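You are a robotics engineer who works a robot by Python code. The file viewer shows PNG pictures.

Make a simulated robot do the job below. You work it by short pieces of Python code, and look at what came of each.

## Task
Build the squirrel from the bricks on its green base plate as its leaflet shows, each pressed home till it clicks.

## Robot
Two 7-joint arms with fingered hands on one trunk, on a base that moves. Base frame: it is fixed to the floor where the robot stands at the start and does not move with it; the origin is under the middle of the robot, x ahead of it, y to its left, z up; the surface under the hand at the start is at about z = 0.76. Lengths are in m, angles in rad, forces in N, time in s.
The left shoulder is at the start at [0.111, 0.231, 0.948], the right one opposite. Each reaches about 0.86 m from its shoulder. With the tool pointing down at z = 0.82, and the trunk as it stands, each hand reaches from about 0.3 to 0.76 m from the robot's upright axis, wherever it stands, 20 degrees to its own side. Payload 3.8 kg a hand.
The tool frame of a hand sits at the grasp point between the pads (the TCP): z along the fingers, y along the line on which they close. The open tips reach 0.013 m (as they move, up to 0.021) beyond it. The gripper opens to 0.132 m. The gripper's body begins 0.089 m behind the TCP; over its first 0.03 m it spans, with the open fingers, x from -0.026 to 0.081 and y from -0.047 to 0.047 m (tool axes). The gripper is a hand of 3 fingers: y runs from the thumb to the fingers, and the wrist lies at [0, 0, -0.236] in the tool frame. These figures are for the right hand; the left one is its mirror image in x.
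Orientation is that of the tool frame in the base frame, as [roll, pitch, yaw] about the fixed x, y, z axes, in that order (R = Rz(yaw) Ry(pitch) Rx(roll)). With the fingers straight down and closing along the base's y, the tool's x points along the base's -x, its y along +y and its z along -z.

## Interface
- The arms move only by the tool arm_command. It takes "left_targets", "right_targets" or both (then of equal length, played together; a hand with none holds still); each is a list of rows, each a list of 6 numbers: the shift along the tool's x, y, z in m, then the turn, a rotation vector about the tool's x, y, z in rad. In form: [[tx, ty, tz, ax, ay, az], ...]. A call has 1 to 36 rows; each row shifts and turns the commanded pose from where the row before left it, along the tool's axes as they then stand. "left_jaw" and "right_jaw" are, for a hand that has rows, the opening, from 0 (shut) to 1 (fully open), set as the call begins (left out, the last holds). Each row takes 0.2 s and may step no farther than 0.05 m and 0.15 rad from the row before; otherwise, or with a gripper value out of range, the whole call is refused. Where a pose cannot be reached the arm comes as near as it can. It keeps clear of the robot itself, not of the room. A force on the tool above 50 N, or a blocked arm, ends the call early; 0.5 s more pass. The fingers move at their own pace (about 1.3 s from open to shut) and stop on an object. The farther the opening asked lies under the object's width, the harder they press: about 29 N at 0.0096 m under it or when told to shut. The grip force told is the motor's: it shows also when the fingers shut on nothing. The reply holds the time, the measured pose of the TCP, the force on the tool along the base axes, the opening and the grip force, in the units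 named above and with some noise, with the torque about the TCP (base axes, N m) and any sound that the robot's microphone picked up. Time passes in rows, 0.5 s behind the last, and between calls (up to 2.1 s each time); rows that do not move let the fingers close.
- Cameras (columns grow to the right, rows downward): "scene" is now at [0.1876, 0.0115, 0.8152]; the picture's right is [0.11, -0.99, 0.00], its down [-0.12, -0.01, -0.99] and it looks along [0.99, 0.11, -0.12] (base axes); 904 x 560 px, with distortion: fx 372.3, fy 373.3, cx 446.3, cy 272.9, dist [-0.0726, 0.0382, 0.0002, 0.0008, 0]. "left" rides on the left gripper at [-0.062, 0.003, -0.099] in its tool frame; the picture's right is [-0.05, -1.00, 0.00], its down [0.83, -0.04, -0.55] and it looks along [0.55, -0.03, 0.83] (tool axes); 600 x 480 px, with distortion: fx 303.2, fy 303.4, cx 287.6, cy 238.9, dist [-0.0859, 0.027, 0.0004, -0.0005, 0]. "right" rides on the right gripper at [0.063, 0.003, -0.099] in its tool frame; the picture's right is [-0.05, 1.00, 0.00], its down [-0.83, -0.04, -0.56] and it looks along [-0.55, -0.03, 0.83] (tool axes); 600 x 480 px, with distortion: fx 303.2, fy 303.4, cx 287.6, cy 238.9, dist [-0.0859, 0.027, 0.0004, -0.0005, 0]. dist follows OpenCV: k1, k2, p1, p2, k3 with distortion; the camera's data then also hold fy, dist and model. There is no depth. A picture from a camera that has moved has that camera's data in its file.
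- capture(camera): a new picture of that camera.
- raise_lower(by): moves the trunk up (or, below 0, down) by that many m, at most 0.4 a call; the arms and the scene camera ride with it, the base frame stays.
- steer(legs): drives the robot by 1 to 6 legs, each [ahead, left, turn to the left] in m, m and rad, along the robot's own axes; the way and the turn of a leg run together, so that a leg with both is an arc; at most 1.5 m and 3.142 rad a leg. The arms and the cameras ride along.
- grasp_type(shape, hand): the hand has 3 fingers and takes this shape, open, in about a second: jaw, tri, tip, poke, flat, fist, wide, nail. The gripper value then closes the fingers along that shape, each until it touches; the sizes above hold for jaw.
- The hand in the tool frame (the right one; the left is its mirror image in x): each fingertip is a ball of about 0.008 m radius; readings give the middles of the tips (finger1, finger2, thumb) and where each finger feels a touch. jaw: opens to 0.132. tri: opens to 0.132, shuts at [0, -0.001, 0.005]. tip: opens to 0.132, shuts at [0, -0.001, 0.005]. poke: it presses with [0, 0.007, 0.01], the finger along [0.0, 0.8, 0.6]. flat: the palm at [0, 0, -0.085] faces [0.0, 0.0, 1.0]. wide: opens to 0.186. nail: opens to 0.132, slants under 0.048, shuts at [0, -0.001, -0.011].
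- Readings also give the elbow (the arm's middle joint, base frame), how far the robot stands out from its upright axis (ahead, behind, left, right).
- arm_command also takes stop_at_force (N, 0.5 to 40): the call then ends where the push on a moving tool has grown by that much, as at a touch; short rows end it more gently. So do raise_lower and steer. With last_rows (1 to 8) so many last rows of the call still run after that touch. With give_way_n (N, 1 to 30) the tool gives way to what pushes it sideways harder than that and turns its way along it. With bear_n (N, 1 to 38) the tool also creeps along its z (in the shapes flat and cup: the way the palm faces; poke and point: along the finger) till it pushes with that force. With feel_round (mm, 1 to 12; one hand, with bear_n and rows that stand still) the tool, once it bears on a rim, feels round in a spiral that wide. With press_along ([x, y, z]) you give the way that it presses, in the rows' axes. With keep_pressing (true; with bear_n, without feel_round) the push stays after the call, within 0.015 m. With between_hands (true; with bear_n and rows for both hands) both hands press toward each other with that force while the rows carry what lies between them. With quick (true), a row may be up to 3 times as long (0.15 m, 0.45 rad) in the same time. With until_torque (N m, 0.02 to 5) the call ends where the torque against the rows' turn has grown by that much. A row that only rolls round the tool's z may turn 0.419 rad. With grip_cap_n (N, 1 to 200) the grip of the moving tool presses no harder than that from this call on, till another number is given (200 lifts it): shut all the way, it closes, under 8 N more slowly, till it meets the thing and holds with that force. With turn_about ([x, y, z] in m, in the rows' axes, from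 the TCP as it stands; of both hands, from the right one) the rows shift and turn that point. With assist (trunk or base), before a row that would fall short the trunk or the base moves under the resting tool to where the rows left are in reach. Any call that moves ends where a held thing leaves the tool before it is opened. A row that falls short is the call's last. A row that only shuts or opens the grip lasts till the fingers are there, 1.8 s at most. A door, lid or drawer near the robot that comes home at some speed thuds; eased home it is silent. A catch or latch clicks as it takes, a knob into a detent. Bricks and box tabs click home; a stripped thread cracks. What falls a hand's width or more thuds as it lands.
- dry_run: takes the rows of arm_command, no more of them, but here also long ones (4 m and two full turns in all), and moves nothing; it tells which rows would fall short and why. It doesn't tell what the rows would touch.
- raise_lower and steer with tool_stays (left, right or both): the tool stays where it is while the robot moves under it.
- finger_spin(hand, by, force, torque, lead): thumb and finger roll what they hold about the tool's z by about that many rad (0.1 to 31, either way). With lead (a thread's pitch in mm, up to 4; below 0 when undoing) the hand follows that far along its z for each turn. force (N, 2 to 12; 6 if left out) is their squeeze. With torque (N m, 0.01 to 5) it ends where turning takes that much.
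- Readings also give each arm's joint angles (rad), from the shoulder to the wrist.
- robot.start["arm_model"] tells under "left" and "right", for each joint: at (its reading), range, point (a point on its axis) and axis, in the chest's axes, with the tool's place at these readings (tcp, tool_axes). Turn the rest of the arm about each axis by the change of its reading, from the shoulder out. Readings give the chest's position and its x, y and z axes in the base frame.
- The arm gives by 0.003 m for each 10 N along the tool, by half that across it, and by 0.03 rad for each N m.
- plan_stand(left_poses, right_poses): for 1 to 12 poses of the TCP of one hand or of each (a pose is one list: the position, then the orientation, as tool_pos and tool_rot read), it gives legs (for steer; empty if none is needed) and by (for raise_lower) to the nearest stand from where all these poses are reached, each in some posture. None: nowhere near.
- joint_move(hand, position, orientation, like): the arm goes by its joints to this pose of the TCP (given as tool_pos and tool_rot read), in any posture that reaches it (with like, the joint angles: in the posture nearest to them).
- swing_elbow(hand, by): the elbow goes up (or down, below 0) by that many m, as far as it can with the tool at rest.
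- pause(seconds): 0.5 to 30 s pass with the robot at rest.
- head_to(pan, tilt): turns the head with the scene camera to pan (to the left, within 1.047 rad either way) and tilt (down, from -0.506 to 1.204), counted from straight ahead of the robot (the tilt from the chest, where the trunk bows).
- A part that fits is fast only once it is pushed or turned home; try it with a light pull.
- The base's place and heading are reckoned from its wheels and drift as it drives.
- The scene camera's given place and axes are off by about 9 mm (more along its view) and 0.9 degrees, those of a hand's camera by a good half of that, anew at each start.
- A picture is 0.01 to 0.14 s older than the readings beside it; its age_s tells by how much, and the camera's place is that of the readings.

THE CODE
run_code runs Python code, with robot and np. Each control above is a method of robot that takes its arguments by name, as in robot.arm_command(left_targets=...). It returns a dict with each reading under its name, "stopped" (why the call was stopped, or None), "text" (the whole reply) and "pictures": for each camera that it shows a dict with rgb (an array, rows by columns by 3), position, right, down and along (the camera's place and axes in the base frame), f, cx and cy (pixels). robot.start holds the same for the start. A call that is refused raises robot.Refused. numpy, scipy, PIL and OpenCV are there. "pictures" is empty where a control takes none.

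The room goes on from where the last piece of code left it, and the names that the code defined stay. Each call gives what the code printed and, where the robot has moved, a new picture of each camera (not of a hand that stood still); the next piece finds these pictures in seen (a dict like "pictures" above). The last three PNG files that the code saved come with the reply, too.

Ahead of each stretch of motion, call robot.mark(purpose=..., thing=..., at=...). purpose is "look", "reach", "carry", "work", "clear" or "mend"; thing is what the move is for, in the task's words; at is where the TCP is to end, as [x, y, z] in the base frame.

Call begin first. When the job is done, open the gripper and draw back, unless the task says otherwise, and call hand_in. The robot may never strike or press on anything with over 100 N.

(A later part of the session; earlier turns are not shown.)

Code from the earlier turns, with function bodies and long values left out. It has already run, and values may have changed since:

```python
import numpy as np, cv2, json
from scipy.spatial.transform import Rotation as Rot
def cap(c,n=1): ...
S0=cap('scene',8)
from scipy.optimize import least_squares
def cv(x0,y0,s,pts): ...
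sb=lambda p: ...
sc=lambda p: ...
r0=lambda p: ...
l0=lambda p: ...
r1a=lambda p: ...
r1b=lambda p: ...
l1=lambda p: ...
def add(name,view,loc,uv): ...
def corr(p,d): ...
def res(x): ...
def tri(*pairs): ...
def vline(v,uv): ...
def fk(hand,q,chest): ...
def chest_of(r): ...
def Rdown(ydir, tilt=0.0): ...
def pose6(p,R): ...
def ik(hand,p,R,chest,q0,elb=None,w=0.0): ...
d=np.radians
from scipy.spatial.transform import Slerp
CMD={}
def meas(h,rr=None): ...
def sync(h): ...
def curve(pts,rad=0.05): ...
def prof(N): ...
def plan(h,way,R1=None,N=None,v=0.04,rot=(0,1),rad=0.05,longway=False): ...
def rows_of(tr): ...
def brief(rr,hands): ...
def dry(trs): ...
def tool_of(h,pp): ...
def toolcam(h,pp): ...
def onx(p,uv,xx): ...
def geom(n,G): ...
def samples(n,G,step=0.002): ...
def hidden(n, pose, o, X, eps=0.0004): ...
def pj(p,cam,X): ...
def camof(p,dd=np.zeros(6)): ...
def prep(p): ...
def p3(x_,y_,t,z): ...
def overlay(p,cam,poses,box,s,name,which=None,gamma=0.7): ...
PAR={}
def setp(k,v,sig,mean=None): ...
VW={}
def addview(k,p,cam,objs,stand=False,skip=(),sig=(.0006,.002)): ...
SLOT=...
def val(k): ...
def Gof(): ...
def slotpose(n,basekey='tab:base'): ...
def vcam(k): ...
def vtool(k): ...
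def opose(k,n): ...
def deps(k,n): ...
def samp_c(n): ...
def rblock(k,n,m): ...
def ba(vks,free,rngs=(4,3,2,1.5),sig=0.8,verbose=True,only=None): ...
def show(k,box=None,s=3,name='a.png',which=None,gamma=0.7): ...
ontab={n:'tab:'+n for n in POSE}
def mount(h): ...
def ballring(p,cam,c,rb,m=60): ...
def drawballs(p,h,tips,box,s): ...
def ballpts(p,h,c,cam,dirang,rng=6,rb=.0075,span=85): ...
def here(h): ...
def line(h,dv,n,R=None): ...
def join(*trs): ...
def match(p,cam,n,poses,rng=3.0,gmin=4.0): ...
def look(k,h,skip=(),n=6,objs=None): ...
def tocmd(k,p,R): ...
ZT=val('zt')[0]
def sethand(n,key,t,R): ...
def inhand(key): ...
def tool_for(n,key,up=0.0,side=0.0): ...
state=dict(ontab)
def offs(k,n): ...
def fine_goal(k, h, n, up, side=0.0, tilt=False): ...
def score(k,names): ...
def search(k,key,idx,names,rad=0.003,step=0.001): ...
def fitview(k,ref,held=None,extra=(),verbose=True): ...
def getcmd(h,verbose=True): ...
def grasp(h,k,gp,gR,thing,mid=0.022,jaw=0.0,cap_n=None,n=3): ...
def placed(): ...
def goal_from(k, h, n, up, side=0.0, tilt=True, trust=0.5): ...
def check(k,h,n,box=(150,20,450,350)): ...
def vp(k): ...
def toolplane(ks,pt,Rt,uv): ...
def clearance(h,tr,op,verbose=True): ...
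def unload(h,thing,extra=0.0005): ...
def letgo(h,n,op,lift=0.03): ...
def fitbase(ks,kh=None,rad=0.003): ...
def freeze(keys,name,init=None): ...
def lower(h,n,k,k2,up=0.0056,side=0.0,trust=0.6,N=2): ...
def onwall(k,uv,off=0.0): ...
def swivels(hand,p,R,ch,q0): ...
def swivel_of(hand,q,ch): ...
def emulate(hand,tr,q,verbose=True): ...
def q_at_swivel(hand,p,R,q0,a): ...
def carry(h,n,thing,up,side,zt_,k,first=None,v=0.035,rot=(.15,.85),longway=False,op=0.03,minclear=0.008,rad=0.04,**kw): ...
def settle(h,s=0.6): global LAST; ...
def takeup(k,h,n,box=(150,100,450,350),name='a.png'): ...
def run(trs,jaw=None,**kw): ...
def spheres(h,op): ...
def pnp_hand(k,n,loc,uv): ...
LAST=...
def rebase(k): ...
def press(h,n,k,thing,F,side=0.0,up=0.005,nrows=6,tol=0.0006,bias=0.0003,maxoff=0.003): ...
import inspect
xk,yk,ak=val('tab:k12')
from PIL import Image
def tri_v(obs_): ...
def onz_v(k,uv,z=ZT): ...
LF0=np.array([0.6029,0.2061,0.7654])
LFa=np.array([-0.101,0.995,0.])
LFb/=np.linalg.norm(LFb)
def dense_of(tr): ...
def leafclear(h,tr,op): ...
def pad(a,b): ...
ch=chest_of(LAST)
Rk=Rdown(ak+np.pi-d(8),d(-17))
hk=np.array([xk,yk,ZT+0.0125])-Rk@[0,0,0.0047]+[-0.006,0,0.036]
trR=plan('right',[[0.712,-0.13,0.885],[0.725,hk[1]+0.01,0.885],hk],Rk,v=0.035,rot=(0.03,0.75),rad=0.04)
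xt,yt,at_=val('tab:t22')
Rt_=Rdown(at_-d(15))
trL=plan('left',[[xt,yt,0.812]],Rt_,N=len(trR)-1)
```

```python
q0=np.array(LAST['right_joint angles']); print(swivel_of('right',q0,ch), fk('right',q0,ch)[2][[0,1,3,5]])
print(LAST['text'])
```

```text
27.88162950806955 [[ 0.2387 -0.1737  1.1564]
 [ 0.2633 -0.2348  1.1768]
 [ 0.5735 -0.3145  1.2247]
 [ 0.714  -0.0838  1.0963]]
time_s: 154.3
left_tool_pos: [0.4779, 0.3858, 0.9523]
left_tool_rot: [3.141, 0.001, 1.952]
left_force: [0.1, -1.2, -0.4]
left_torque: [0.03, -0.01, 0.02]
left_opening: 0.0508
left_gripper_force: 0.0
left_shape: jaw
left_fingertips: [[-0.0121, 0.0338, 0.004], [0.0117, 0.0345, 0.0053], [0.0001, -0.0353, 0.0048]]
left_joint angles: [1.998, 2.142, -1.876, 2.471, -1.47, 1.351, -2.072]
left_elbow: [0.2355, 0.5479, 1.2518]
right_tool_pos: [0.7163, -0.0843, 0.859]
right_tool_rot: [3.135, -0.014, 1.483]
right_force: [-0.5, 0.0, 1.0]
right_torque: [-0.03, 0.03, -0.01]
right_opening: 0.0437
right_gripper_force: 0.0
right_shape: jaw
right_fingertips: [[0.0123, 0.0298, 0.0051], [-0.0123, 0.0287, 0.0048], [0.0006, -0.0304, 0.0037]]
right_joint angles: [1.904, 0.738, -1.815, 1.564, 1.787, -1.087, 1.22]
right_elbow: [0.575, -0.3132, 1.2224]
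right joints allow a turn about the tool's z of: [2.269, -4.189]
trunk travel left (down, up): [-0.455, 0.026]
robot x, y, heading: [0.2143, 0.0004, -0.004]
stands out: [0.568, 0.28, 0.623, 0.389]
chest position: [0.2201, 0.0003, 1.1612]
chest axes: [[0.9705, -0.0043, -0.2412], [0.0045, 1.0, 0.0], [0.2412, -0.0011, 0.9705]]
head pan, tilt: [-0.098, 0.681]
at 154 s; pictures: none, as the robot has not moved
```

```python
def elbow_room(el,r=0.075):
    # distance of the elbow ball to the solid part of the right wall (recess for x<0.50, z>0.956)
    dy=el[1]+0.528+0.058*el[0]; dx=max(0.50-el[0],0)
    return np.hypot(max(dy,0),dx)-r, dy-r
qe=emulate('right',trR,q0,False)[-1][0]
for mis,tl in ((8,17),(8,12),(12,12)):
  R=Rdown(ak+np.pi-d(mis),d(-tl)); gp=np.array([xk,yk,ZT+0.0125])-R@[0,0,0.0047]
  for dz_ in (0,0.1):
    for a in (20,33,45,55):
        out=q_at_swivel('right',gp+[-0.2*dz_,0,dz_],R,qe,a); q=out[0]; el=fk('right',q,ch)[2][3]
        print(mis,tl,dz_,a,np.round(q,2),el.round(3),np.round(np.array(elbow_room(el))*1000))
print([j['range'] for j in robot.start['arm_model']['right']['joints']] if 'joints' in robot.start['arm_model']['right'] else robot.start['arm_model']['right'])
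```

```text
8 17 0 20 [ 1.27  1.32 -1.45  1.56  1.59 -0.78 -1.68] [ 0.446 -0.503  1.145] [ -1. -24.]
8 17 0 33 [ 1.53  1.31 -1.83  1.55  1.75 -0.62 -1.7 ] [ 0.466 -0.489  1.182] [-1. -9.]
8 17 0 45 [ 1.74  1.25 -2.16  1.55  1.95 -0.48 -1.78] [ 0.485 -0.469  1.212] [14. 12.]
8 17 0 55 [ 1.87  1.18 -2.39  1.54  2.2  -0.37 -1.93] [ 0.501 -0.447  1.233] [35. 35.]
8 17 0.1 20 [ 1.49  1.51 -1.51  1.76  1.69 -0.9  -1.63] [ 0.416 -0.519  1.21 ] [ 15. -42.]
8 17 0.1 33 [ 1.87  1.48 -2.02  1.76  1.83 -0.73 -1.68] [ 0.43  -0.502  1.253] [ 12. -24.]
8 17 0.1 45 [ 2.13  1.39 -2.39  1.75  2.02 -0.58 -1.77] [ 0.446 -0.477  1.288] [18.  1.]
8 17 0.1 55 [ 2.23  1.32 -2.57  1.74  2.18 -0.49 -1.87] [ 0.457 -0.46   1.307] [29. 20.]
8 12 0 20 [ 1.33  1.28 -1.48  1.51  1.61 -0.88 -1.67] [ 0.461 -0.492  1.147] [ -1. -12.]
8 12 0 33 [ 1.57  1.26 -1.85  1.51  1.77 -0.72 -1.7 ] [ 0.479 -0.478  1.183] [6. 3.]
8 12 0 45 [ 1.76  1.21 -2.15  1.5   1.96 -0.58 -1.77] [ 0.496 -0.457  1.212] [25. 25.]
8 12 0 55 [ 1.88  1.13 -2.38  1.49  2.18 -0.48 -1.88] [ 0.511 -0.436  1.232] [47. 47.]
8 12 0.1 20 [ 1.54  1.46 -1.54  1.71  1.7  -1.   -1.62] [ 0.432 -0.51   1.211] [  5. -32.]
8 12 0.1 33 [ 1.88  1.43 -2.01  1.71  1.85 -0.83 -1.67] [ 0.445 -0.492  1.253] [  8. -13.]
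8 12 0.1 45 [ 2.12  1.34 -2.36  1.7   2.03 -0.68 -1.75] [ 0.459 -0.468  1.288] [21. 12.]
8 12 0.1 55 [ 2.23  1.25 -2.57  1.69  2.21 -0.58 -1.86] [ 0.471 -0.445  1.31 ] [39. 35.]
12 12 0 20 [ 1.33  1.28 -1.49  1.52  1.58 -0.88 -1.57] [ 0.461 -0.492  1.147] [ -1. -13.]
12 12 0 33 [ 1.57  1.26 -1.85  1.52  1.74 -0.72 -1.59] [ 0.479 -0.478  1.184] [6. 3.]
12 12 0 45 [ 1.76  1.21 -2.16  1.51  1.92 -0.58 -1.66] [ 0.496 -0.457  1.213] [25. 25.]
12 12 0 55 [ 1.88  1.13 -2.38  1.51  2.14 -0.47 -1.77] [ 0.511 -0.435  1.233] [47. 47.]
12 12 0.1 20 [ 1.55  1.46 -1.55  1.72  1.68 -1.   -1.53] [ 0.432 -0.51   1.211] [  6. -32.]
12 12 0.1 33 [ 1.89  1.43 -2.01  1.72  1.82 -0.83 -1.57] [ 0.445 -0.492  1.254] [  8. -13.]
12 12 0.1 45 [ 2.12  1.34 -2.36  1.71  1.99 -0.68 -1.65] [ 0.459 -0.467  1.289] [22. 12.]
12 12 0.1 55 [ 2.24  1.25 -2.57  1.7   2.17 -0.57 -1.75] [ 0.47  -0.445  1.311] [39. 35.]
{'at': [2.45428, 1.51966, -0.93934, 2.08445, 2.2623, -2.0101, -0.23597], 'range': [[-1.15192, 2.96706], [-0.40143, 2.56563], [-2.56563, 2.56563], [0.03491, 2.51327], [-2.86234, 2.86234], [-2.00713, 2.00713], [-3.00197, 3.00197]], 'point': [[0.02, -0.1739, 0.0], [0.0329, -0.2322, 0.0345], [0.0541, -0.3114, 0.086], [0.104, -0.4799, 0.2306], [0.1019, -0.4091, 0.3009], [0.0845, -0.231, 0.3953], [0.1175, -0.231, 0.3513]], 'axis': [[0.0, -0.9553, 0.2955], [0.7729, -0.1875, -0.6061], [0.2182, -0.8185, 0.5315], [-0.9756, -0.1692, 0.14], [-0.0858, 0.8804, 0.4665], [0.7779, -0.2334, 0.5835], [0.5999, -0.0006, -0.8001]], 'slides': [False, False, False, False, False, False, False], 'tcp': [0.2263, -0.2311, 0.2062], 'tool_axes': [[-0.8001, -0.0004, -0.5999], [0.0001, 1.0, -0.0007], [0.5999, -0.0006, -0.8001]]}
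at 154 s; pictures: none, as the robot has not moved
```

```python
for a in (34,38,42):
    q=q_at_swivel('right',*CMD['right'],q0,a)[0]; print(a,q.round(2),fk('right',q,ch)[2][3].round(3))
Rk=Rdown(ak+np.pi-d(10),d(-13))@Rot.from_rotvec([d(2),0,0]).as_matrix(); print('body dir',-Rk[:,2])
gk=np.array([xk,yk,ZT+0.0125])-Rk@[0,0,0.0047]; hk=gk+[-0.006,0,0.036]
print(clearance('right',[(hk,Rk),(gk,Rk)],0.032))
def pathR(): return plan('right',[[0.712,-0.13,0.865],[0.727,hk[1]+0.015,0.86],hk],Rk,v=0.035,rot=(0.03,0.8),rad=0.04)
trR=pathR(); clearance('right',trR,0.04)
for a in (28,38,42):
    q=q_at_swivel('right',*CMD['right'],q0,a)[0]; out=emulate('right',trR,q); print(a,'room',round(min(elbow_room(e)[0] for _,e in out)*1000),'min j3',min(q_[2] for q_,_ in out).round(2))
```

```text
34 [ 1.97  0.72 -1.92  1.57  1.86 -1.02  1.2 ] [ 0.572 -0.305  1.243]
38 [ 2.02  0.71 -1.99  1.57  1.92 -0.97  1.19] [ 0.572 -0.297  1.254]
42 [ 2.06  0.68 -2.06  1.56  1.98 -0.92  1.16] [ 0.571 -0.288  1.264]
body dir [-0.2078 -0.0926  0.9738]
clear mm: back wall 11 right wall 138 sticks 16 rows 1
[0.0107 0.1384 0.0157]
clear mm: back wall 16 right wall 138 sticks 20 rows 23
  end q [ 1.66  1.34 -1.89  1.63  1.69 -0.74 -1.55] elbow [ 0.465 -0.487  1.21 ] swivel 33 min elbow-wall mm -8 end -4
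28 room 2 min j3 -1.89
  end q [ 1.76  1.32 -2.04  1.63  1.75 -0.67 -1.56] elbow [ 0.472 -0.478  1.224] swivel 37 min elbow-wall mm 1 end 5
38 room 7 min j3 -2.06
  end q [ 1.8   1.31 -2.09  1.63  1.77 -0.65 -1.57] elbow [ 0.475 -0.475  1.229] swivel 39 min elbow-wall mm 5 end 9
42 room 9 min j3 -2.12
at 154 s; pictures: none, as the robot has not moved
```

```python
robot.mark(purpose="reach", thing="black 1x2 brick", at=[float(v) for v in gk])
LAST=robot.swing_elbow(hand='right',by=0.055); brief(LAST,['right']); ch=chest_of(LAST)
trR=pathR(); clearance('right',trR,0.04)
out=emulate('right',trR,LAST['right_joint angles']); print('room',round(min(elbow_room(e)[0] for _,e in out)*1000),'min j3',min(q_[2] for q_,_ in out).round(2))
trL=plan('left',[[xt,yt,0.812]],Rt_,N=len(trR)-1)
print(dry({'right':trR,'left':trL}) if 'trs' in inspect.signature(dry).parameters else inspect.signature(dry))
```

```text
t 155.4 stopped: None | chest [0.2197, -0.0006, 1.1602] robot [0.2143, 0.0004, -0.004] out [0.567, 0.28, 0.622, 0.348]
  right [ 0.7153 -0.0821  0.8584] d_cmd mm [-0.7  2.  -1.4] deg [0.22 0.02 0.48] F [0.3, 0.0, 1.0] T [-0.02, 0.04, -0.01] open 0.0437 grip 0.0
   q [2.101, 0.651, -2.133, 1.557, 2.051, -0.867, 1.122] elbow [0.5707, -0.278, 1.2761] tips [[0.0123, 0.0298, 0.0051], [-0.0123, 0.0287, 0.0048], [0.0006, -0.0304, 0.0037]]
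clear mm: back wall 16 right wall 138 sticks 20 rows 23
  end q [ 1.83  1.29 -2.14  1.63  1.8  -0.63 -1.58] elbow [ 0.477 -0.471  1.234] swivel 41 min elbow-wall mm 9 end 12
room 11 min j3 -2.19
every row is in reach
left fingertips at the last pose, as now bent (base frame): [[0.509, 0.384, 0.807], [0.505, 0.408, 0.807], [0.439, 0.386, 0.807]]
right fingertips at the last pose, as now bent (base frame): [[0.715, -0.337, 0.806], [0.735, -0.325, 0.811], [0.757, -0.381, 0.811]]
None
at 155 s; pictures: scene
```

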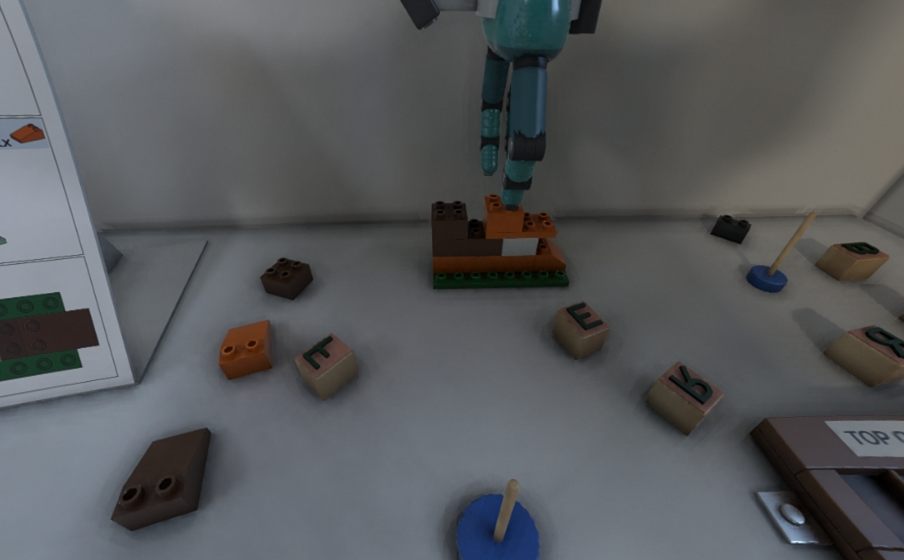

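```python
robot.mark(purpose="reach", thing="black 1x2 brick (right hand) and tan round brick (left hand)", at=[float(v) for v in gk])
rr=run({'right':trR,'left':trL},jaw={'right':0.032,'left':0.046}); settle('right',0.5)
look('S50','scene',objs=state); look('R50','right',objs=state); look('L50','left',objs=state)
fitbase('S50')
fitview('R50',['k12']); show('R50',(150,60,450,360),3.5,'a.png')
fitview('L50',['t22']); show('L50',(150,100,450,400),3.5,'b.png')
```

```text
t 160.3 stopped: None | chest [0.2196, -0.0004, 1.1603] robot [0.2143, 0.0004, -0.004] out [0.564, 0.28, 0.624, 0.55]
  right [ 0.7416 -0.3551  0.8143] d_cmd mm [ 2.6  2.6 -0.1] deg [0.19 0.05 0.3 ] F [0.6, 1.2, -0.8] T [-0.02, 0.01, -0.03] open 0.0323 grip 0.1
   q [1.791, 1.295, -2.084, 1.618, 1.791, -0.649, -1.585] elbow [0.4739, -0.4711, 1.2279] tips [[0.0113, 0.0233, 0.0053], [-0.0116, 0.0238, 0.0046], [0.0003, -0.0253, 0.0044]]
  left [0.4728 0.3926 0.8116] d_cmd mm [ 0.1  1.9 -0.4] deg [-0.04 -0.1   0.32] F [-0.6, 0.0, 0.5] T [0.0, -0.01, -0.02] open 0.0461 grip 0.0
   q [1.662, 1.874, -2.121, 2.372, -1.901, 0.874, -2.096] elbow [0.3096, 0.5467, 1.2456] tips [[-0.0123, 0.0307, 0.0045], [0.0119, 0.0312, 0.0047], [0.0001, -0.0318, 0.0038]]
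  >> left joints allow a turn about the tool's z of: [0.873, -5.061]
  >> right joints allow a turn about the tool's z of: [4.712, -1.396]
base [ 0.7158 -0.0819  1.5039] moved [0.3 0.5 1.9] S50/o26:81,0.26 S50/o22:142,0.33 S50/op24:141,0.27 S50/b24:85,0.23 S50/w22:47,0.24 S50/os22:76,0.28 S50/b22b:111,0.21 S50/base:210,0.36
R50 k12:117,0.25
   vision-cmd mm [-0.08  1.9   0.08] deg [0.25 0.16 0.2 ]
L50 t22:147,0.25
   vision-cmd mm [0.2  1.89 1.52] deg [ 0.02 -0.18  0.41]
at 161 s; pictures: scene, right, left, a.png, b.png
```

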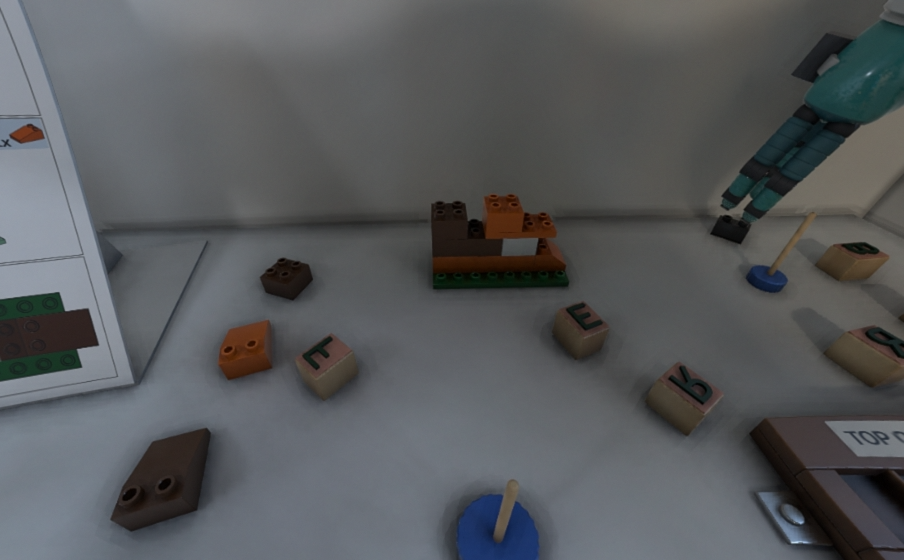

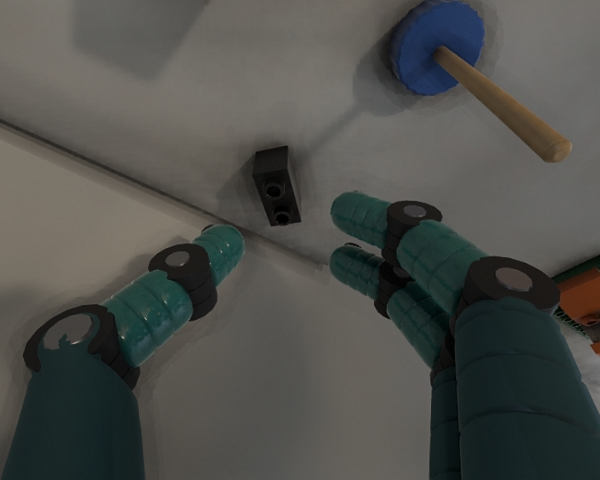

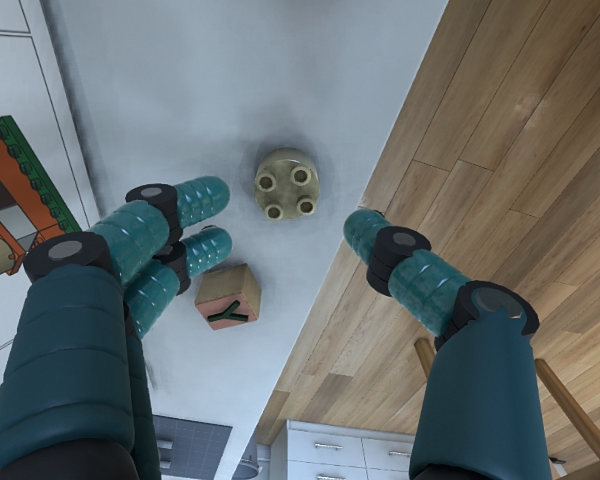

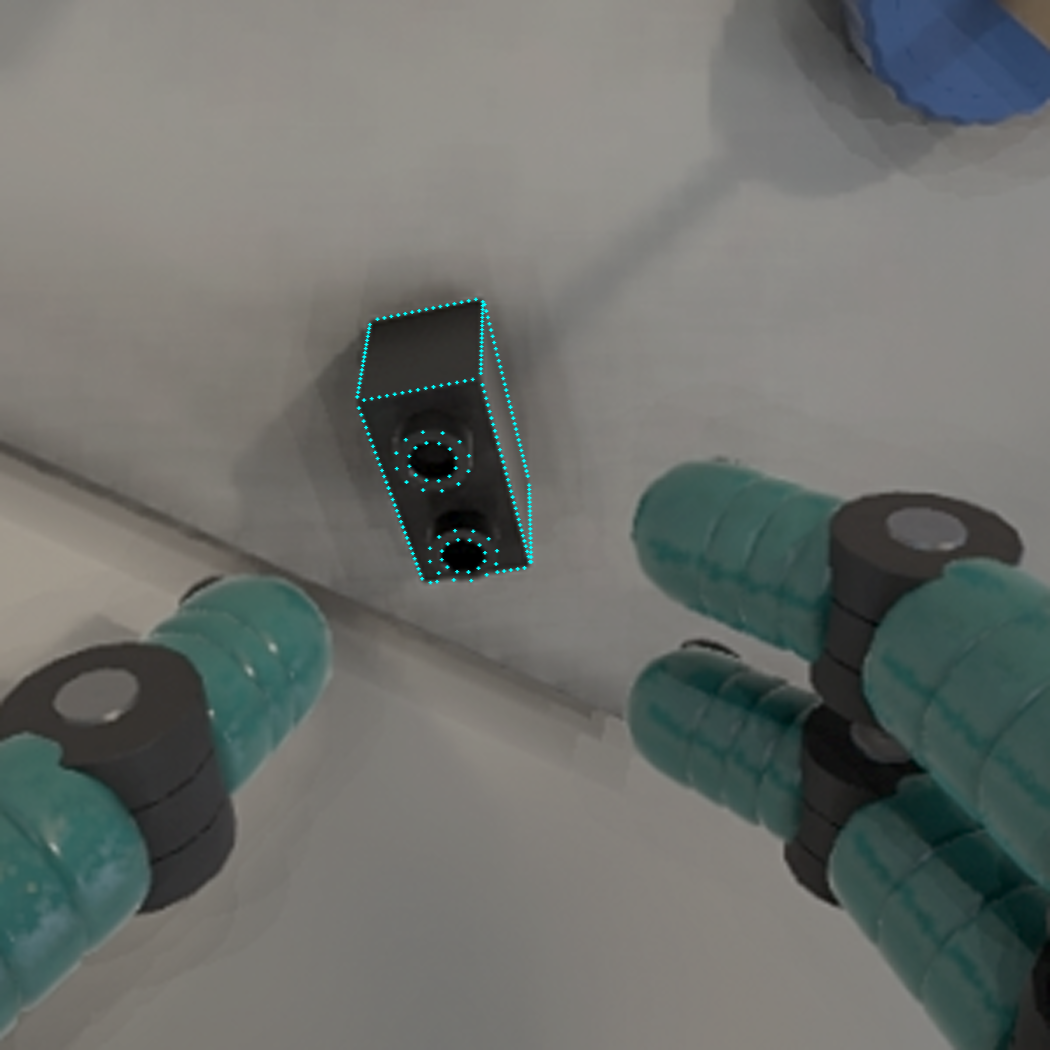

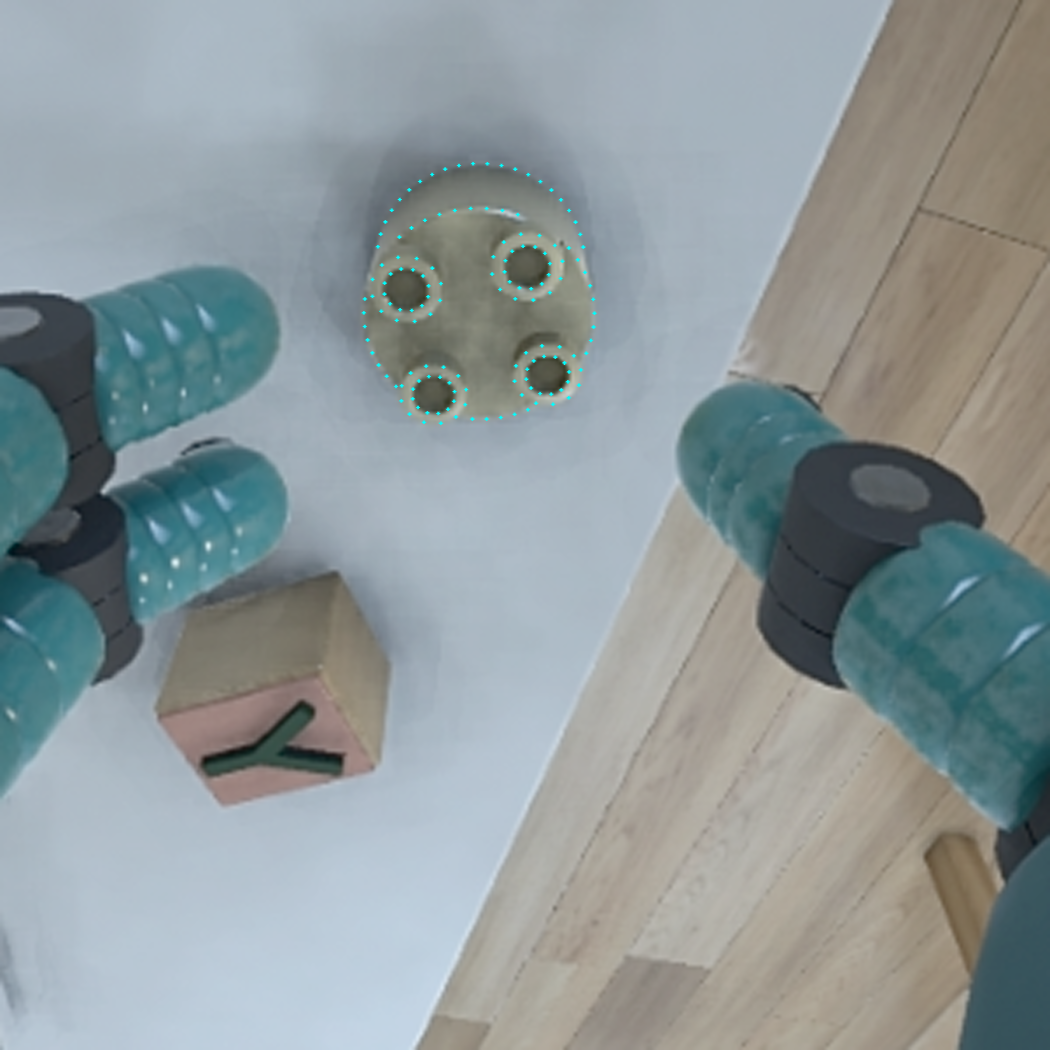

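```python
for uv in [(5,124),(100,170),(180,206),(270,243)]: 
    X=onz_v('R50',(uv[0]*2+.5,uv[1]*2+.5)); print(X, 'model wall',0.8105+0.053*X[1])
print(val('tab:k12'),val('tab:t22'))
for k,n in (('R50','k12'),('L50','t22')):
    PAR['tab:'+n][1][:]=val('tab:'+n); sig=PAR['tab:'+n][2].copy(); PAR['tab:'+n][2][:]=[.0005,.0005,.05]
    M=ba([k],['v:'+k,'tab:'+n],rngs=(2,1.5,1.5),only=[n],verbose=False); PAR['tab:'+n][2][:]=sig
    print(n,val('tab:'+n),[(len(m['w']),np.median(abs(rblock(k,n,m))).round(2)) for _,_,m in M], (vtool(k)[0]-meas(VW[k]['cam'])[0])*1000)
xk,yk,ak=val('tab:k12'); Rb_=p3(xk,yk,ak,ZT)[1]
Rk=Rdown(ak+np.pi-d(10),d(-13))@Rot.from_rotvec([d(2),0,0]).as_matrix()
for s in (-0.001,0,0.001):
    gk=np.array([xk,yk,ZT+0.0132])+Rb_[:,1]*s-Rk@[0,0,0.0047]
    for half in (0.024,0.018):
        T_=np.array([[.012,half,.005],[-.012,half,.005],[0,-half-.001,.004]])@Rk.T+gk-[xk,yk,ZT]
        print(s,half,(T_@Rb_*1000).round(1).tolist())
```

```text
[ 0.7842 -0.4822] model wall 0.7849435679600352
[ 0.7889 -0.439 ] model wall 0.7872347183673868
[ 0.7917 -0.3956] model wall 0.7895343137536955
[ 0.7927 -0.3382] model wall 0.7925758513496154
[ 0.746  -0.3573 -0.8231] [0.4727 0.3907 0.4113]
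k12 [ 0.746  -0.3574 -0.8286] [(115, np.float64(0.22))] [-2.4139 -0.8135  0.1597]
t22 [0.4726 0.3908 0.414 ] [(147, np.float64(0.24))] [-0.0858  0.151   1.8067]
-0.001 0.024 [[-25.6, -8.1, 9.4], [-21.5, 14.9, 14.8], [24.5, -5.7, 14.7]]
-0.001 0.018 [[-19.7, -9.2, 9.6], [-15.6, 13.8, 15.0], [18.6, -4.6, 14.5]]
0 0.024 [[-25.6, -7.1, 9.4], [-21.5, 15.9, 14.8], [24.5, -4.7, 14.7]]
0 0.018 [[-19.7, -8.2, 9.6], [-15.6, 14.8, 15.0], [18.6, -3.6, 14.5]]
0.001 0.024 [[-25.6, -6.1, 9.4], [-21.5, 16.9, 14.8], [24.5, -3.7, 14.7]]
0.001 0.018 [[-19.7, -7.2, 9.6], [-15.6, 15.8, 15.0], [18.6, -2.6, 14.5]]
at 161 s; pictures: none, as the robot has not moved
```

```python
rebase('R50'); rebase('L50')
gk=np.array([xk,yk,ZT+0.0133])+Rb_[:,1]*(-0.0011)-Rk@[0,0,0.0047]
xt,yt,at_=val('tab:t22'); Rt_=Rdown(at_-d(15)); gt=np.array([xt,yt,ZT+0.014])-Rt_@[0,-0.001,0.0047]
trR=plan('right',[gk+[0,0,0.022],gk],Rk,v=0.008,rot=(0,.5),rad=.01); trL=plan('left',[gt+[0,0,0.022],gt],Rt_,N=len(trR)-1,rot=(0,.5),rad=.01)
clearance('right',trR,0.032)
robot.mark(purpose="reach", thing="black 1x2 brick (right hand) and tan round brick (left hand)", at=[float(v) for v in gk])
rr=run({'right':trR,'left':trL},stop_at_force=5)
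if rr['stopped'] is None:
    rr=run({'right':line('right',[0,0,0],3),'left':line('left',[0,0,0],3)},jaw={'right':0,'left':0})
    takeup('R51','right','k12',name='a.png'); takeup('L51','left','t22',name='b.png')
```

```text
clear mm: back wall 12 right wall 138 sticks 17 rows 8
t 163.1 stopped: None | chest [0.2196, -0.0004, 1.1604] robot [0.2143, 0.0004, -0.004] out [0.569, 0.28, 0.622, 0.541]
  right [ 0.7454 -0.3582  0.7786] d_cmd mm [ 1.2  0.4 -0.6] deg [-0.36  0.17  0.06] F [-0.1, -0.3, -0.3] T [-0.03, 0.04, 0.01] open 0.0323 grip 0.1
   q [1.71, 1.229, -2.073, 1.545, 1.773, -0.602, -1.571] elbow [0.4891, -0.4638, 1.2065] tips [[0.0113, 0.0233, 0.0053], [-0.0116, 0.0238, 0.0046], [0.0003, -0.0253, 0.0044]]
  left [0.474  0.3896 0.7793] d_cmd mm [ 0.4 -1.3 -0.7] deg [ 0.08  0.22 -0.29] F [-0.4, 0.8, -0.1] T [0.01, -0.01, -0.01] open 0.0461 grip 0.0
   q [1.58, 1.763, -2.138, 2.314, -1.991, 0.791, -2.009] elbow [0.343, 0.5435, 1.2364] tips [[-0.0123, 0.0307, 0.0045], [0.0119, 0.0312, 0.0047], [0.0001, -0.0318, 0.0038]]
  >> left joints allow a turn about the tool's z of: [1.047, -5.061]
  >> right joints allow a turn about the tool's z of: [4.887, -1.396]
t 165.4 stopped: None | chest [0.2196, -0.0004, 1.1603] robot [0.2143, 0.0004, -0.004] out [0.566, 0.28, 0.622, 0.541]
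  right [ 0.7454 -0.3582  0.7786] d_cmd mm [ 1.2  0.4 -0.6] deg [-0.36  0.17  0.06] F [-0.8, -0.2, 0.9] T [0.03, 0.02, 0.01] open 0.0125 grip 29.0
   q [1.71, 1.229, -2.073, 1.545, 1.773, -0.602, -1.573] elbow [0.4901, -0.4641, 1.2069] tips [[0.0121, 0.0117, 0.0045], [-0.012, 0.0131, 0.0046], [-0.0004, -0.0139, 0.0027]]
  left [0.474  0.3897 0.7794] d_cmd mm [ 0.4 -1.2 -0.6] deg [ 0.08  0.22 -0.29] F [-0.3, 0.2, 0.3] T [0.01, 0.0, 0.0] open 0.0254 grip 24.1
   q [1.58, 1.765, -2.138, 2.314, -1.991, 0.792, -2.009] elbow [0.343, 0.5435, 1.2364] tips [[-0.0116, 0.0181, 0.0042], [0.012, 0.0213, 0.0044], [-0.0002, -0.0195, 0.0027]]
  >> left_mean force: [-0.06, 0.1, -0.01]
  >> left_touch: [[-0.0074, 0.0155, 0.0045], [0.0096, 0.0162, 0.0054], [0.0, -0.0129, 0.003]]
  >> right_mean force: [0.0, 0.05, 0.15]
  >> right_touch: [[0.0106, 0.0065, 0.0047], [-0.0121, 0.0086, 0.0056], [0.0003, -0.0086, 0.0027]]
  >> left joints allow a turn about the tool's z of: [1.047, -5.061]
  >> right joints allow a turn about the tool's z of: [4.887, -1.396]
   in hand [ 2.49 -0.87 16.61] [167.86   0.83 -93.52] [(73, np.float64(0.28))]
   in hand [ 0.95  1.07 17.93] [-179.47   -0.42   73.83] [(107, np.float64(0.22))]
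at 165 s; pictures: scene, right, left, a.png, b.png
```

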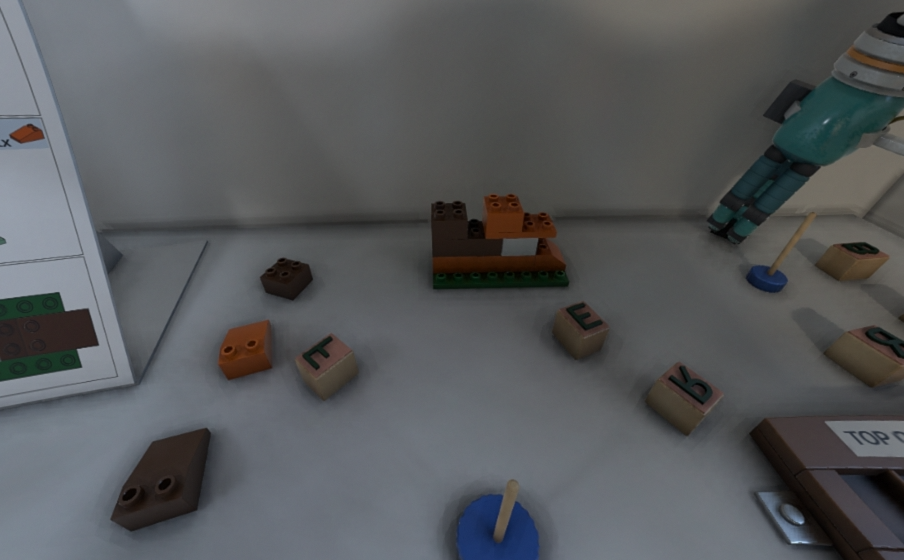

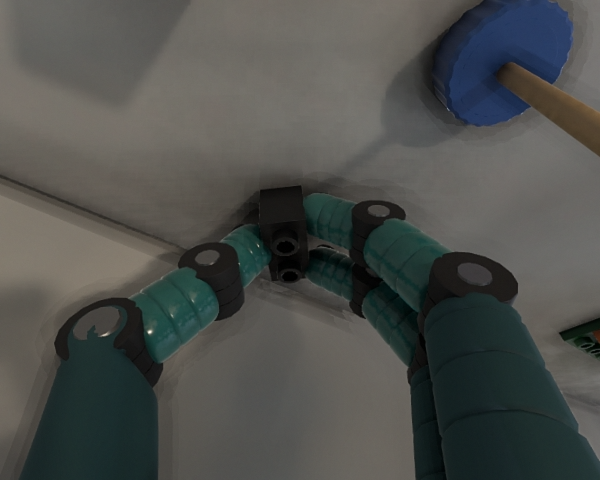

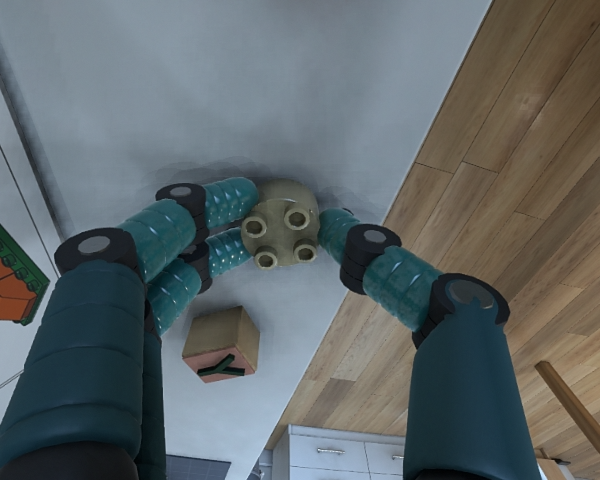

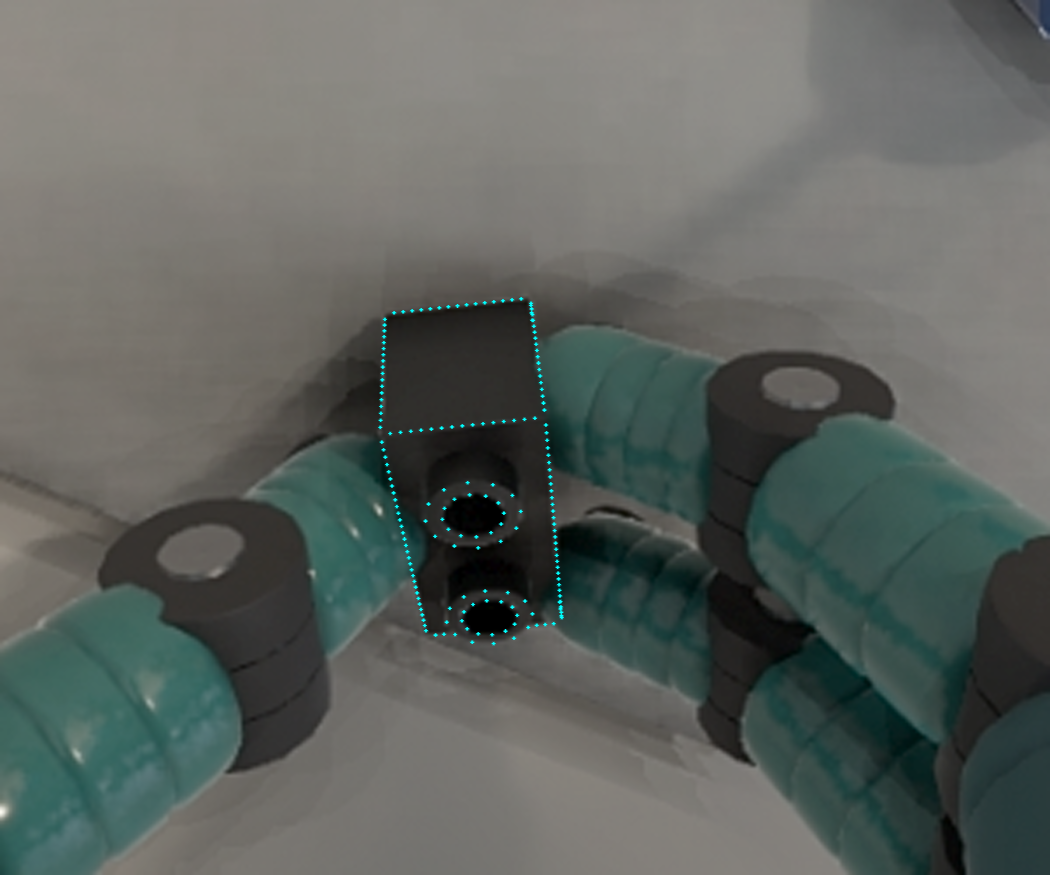

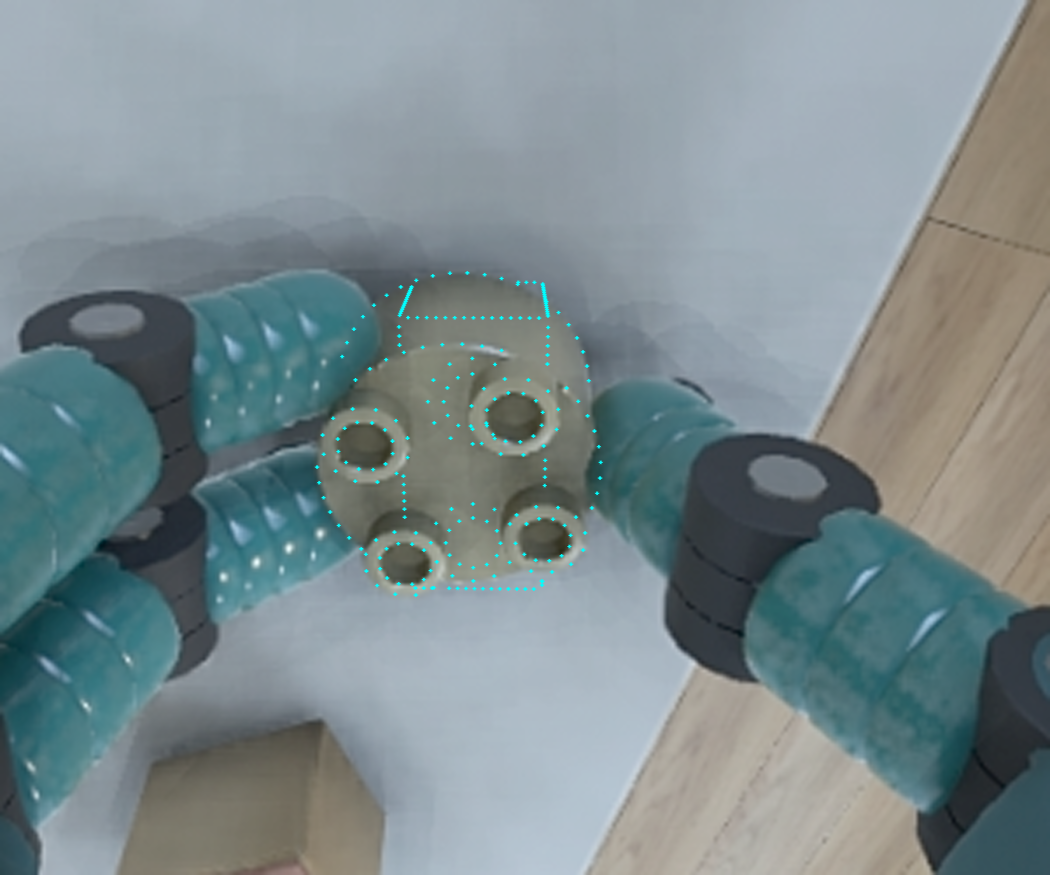

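```python
HOLD={'right':'k12','left':'t22'}
def objs_for(h): return {n:k for n,k in state.items() if not k.startswith('hand:') or HOLD.get(h)==n}
def look(k,h,skip=(),n=6,objs=None):
    p=cap(h,n); addview(k,p,h,objs_for(h),False,skip,sig=(.0009,.002))
    if h!='scene': VW[k]['cmd']=CMD[h]
    return p
def handgap(trR,trL,oR=0.02,oL=0.04):
    a,b=pad(trR,trL); m=[]
    SR=spheres('right',oR); SL=spheres('left',oL)
    for (p,R),(q,Q) in zip(a,b):
        A=SR[:,:3]@R.T+p; B=SL[:,:3]@Q.T+q; m.append(np.min(np.linalg.norm(A[:,None]-B[None],axis=2)-SR[:,3][:,None]-SL[:,3][None]))
    print('hand gap mm',round(min(m)*1000)); return min(m)
SLOT['t22']=(1.5,2,1,-np.pi/2); ch=chest_of(LAST)
gp,gR=tool_for('t22',state['t22'],0.0085,-0.003); p0=CMD['left'][0]; print(gp,np.degrees(np.arctan2(gR[1,1],gR[0,1])))
trL=plan('left',[[p0[0],p0[1],0.84],[0.50,0.19,0.885],[0.66,-0.085,0.885],[gp[0],gp[1],0.875],gp],gR,v=0.04,rot=(.15,.85),rad=0.05); trL+=[trL[-1]]
clearance('left',trL,0.03); leafclear('left',trL,0.03); out=emulate('left',trL,LAST['left_joint angles']); print(np.array([q for q,_ in out]).min(0).round(2),np.array([q for q,_ in out]).max(0).round(2))
p0=CMD['right'][0]; Rw=Rdown(d(110),d(-12))
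trR=plan('right',[p0+[-0.004,0,0.05],[0.722,-0.335,0.865]],Rw,N=12,rot=(.4,1),rad=0.03); clearance('right',trR,0.02)
out=emulate('right',trR,LAST['right_joint angles']); print('room',round(min(elbow_room(e)[0] for _,e in out)*1000),'min j3',min(q_[2] for q_,_ in out).round(2))
trR,trL=pad(trR,trL); handgap(trR,trL); dry({'right':trR,'left':trL})
print(np.array([p for p,_ in trL[-9:]]).round(4))
```

```text
[ 0.7121 -0.1172  0.8389] -19.99878838312706
clear mm: back wall 26 right wall 370 sticks 104 rows 21
leaflet clear mm 70 end 281
  end q [ 1.85  0.16 -1.65  0.98 -1.37  1.25 -2.32] elbow [0.573 0.137 1.161] swivel 19 min elbow-wall mm 626 end 626
[ 1.58  0.16 -2.14  0.98 -2.    0.79 -2.32] [ 1.94  1.89 -1.63  2.55 -1.35  1.28 -1.53]
clear mm: back wall 13 right wall 138 sticks 16 rows 12
  end q [ 1.94  1.36 -2.1   1.78  1.72 -0.77 -1.22] elbow [ 0.46  -0.478  1.26 ] swivel 36 min elbow-wall mm 5 end 5
room 9 min j3 -2.1
hand gap mm 82
every row is in reach
left fingertips at the last pose, as now bent (base frame): [[0.724, -0.138, 0.833], [0.734, -0.116, 0.831], [0.692, -0.113, 0.833]]
right fingertips at the last pose, as now bent (base frame): [[0.709, -0.328, 0.857], [0.73, -0.318, 0.862], [0.728, -0.348, 0.862]]
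[[ 0.5957  0.0254  0.885 ]
 [ 0.6148 -0.0073  0.885 ]
 [ 0.6339 -0.0401  0.885 ]
 [ 0.6548 -0.0716  0.8842]
 [ 0.6816 -0.0981  0.8808]
 [ 0.7065 -0.1137  0.8683]
 [ 0.7121 -0.1172  0.848 ]
 [ 0.7121 -0.1172  0.8389]
 [ 0.7121 -0.1172  0.8389]]
at 165 s; pictures: scene
```

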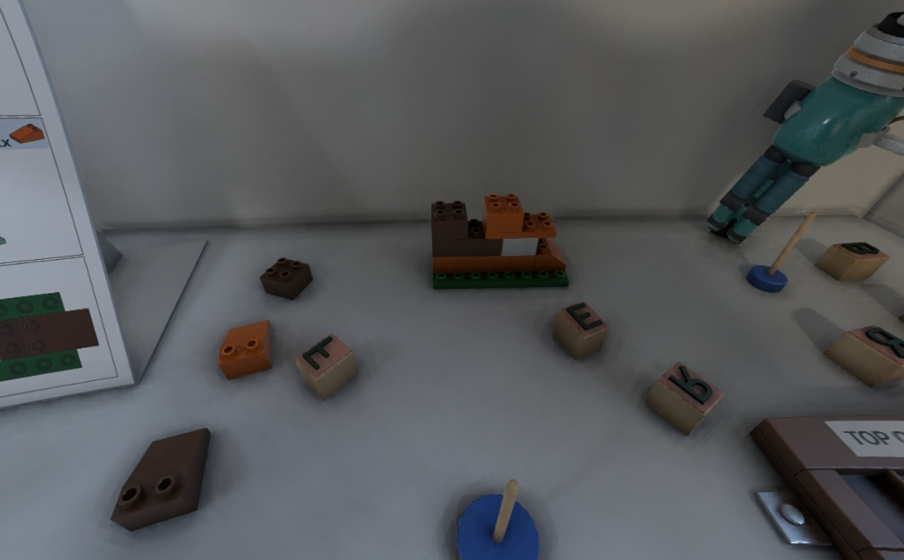

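```python
gp,gR=tool_for('t22',state['t22'],0.009,-0.004); p0=CMD['left'][0]
trL=plan('left',[[p0[0],p0[1],0.84],[0.50,0.19,0.885],[0.66,-0.095,0.885],[gp[0],gp[1],0.88],gp],gR,v=0.037,rot=(.15,.85),rad=0.04); trL+=[trL[-1]]
p0=CMD['right'][0]
trR=plan('right',[p0+[-0.004,0,0.05],[0.724,-0.325,0.862]],Rw,N=12,rot=(.4,1),rad=0.03); clearance('right',trR,0.02)
trR,trL=pad(trR,trL); handgap(trR,trL)
robot.mark(purpose="carry", thing="tan round brick", at=[float(v) for v in tool_for('t22',state['t22'])[0]])
rr=run({'right':trR,'left':trL}); settle('left',0.5)
look('L52','left'); fitview('L52',placed(),'t22'); show('L52',(150,60,450,390),3.5,'a.png')
```

```text
clear mm: back wall 13 right wall 138 sticks 16 rows 12
hand gap mm 73
t 170.4 stopped: None | chest [0.2204, 0.0001, 1.1605] robot [0.2143, 0.0004, -0.004] out [0.554, 0.28, 0.567, 0.55]
  right [ 0.7374 -0.3503  0.8348] d_cmd mm [ 13.4 -25.3 -27.2] deg [-1.22 -1.46  8.07] F [-0.5, -0.3, -0.4] T [0.0, -0.01, -0.01] open 0.0126 grip 28.7
   q [1.878, 1.319, -2.122, 1.681, 1.761, -0.681, -1.443] elbow [0.4695, -0.4746, 1.2456] tips [[0.0121, 0.0117, 0.0045], [-0.012, 0.0131, 0.0046], [-0.0004, -0.0139, 0.0027]]
  left [0.4934 0.2484 0.867 ] d_cmd mm [-218.6  366.6   27.6] deg [ 0.34  1.13 22.53] F [0.1, 0.4, -0.4] T [-0.01, -0.01, 0.01] open 0.0255 grip 28.6
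   q [0.525, 0.99, -0.3, 2.51, -1.908, 2.016, -1.908] elbow [0.3657, 0.4904, 0.9837] tips [[-0.0116, 0.0181, 0.0042], [0.0121, 0.02, 0.0056], [-0.0002, -0.0195, 0.0027]]
  >> left_touch: [[-0.009, 0.0148, 0.0041], [0.0098, 0.0161, 0.0043], [-0.0002, -0.0137, 0.0026]]
  >> left hand out of reach, approached as far as the arm can: row 7 (row 7: joint 4, 6 at its end (1 is at the shoulder); short by 0.013 m and 0.017 rad)
  >> right_touch: [[0.0107, 0.0066, 0.0046], [-0.0117, 0.0078, 0.0054], [0.0002, -0.0081, 0.0029]]
  >> left joints allow a turn about the tool's z of: [1.047, -4.887]
  >> right joints allow a turn about the tool's z of: [4.538, -1.571]
L52 t22:110,0.21
   vision-cmd mm [-218.64  367.63   28.54] deg [ 0.49  0.96 22.62]
   in hand [ 0.85  1.14 17.77] [-179.26   -0.63   73.72]
L52 t22 off (u,v,z) mm [348.69 243.24  37.69] deg [ 1.23 -0.59 22.73]
at 171 s; pictures: scene, right, left, a.png
```

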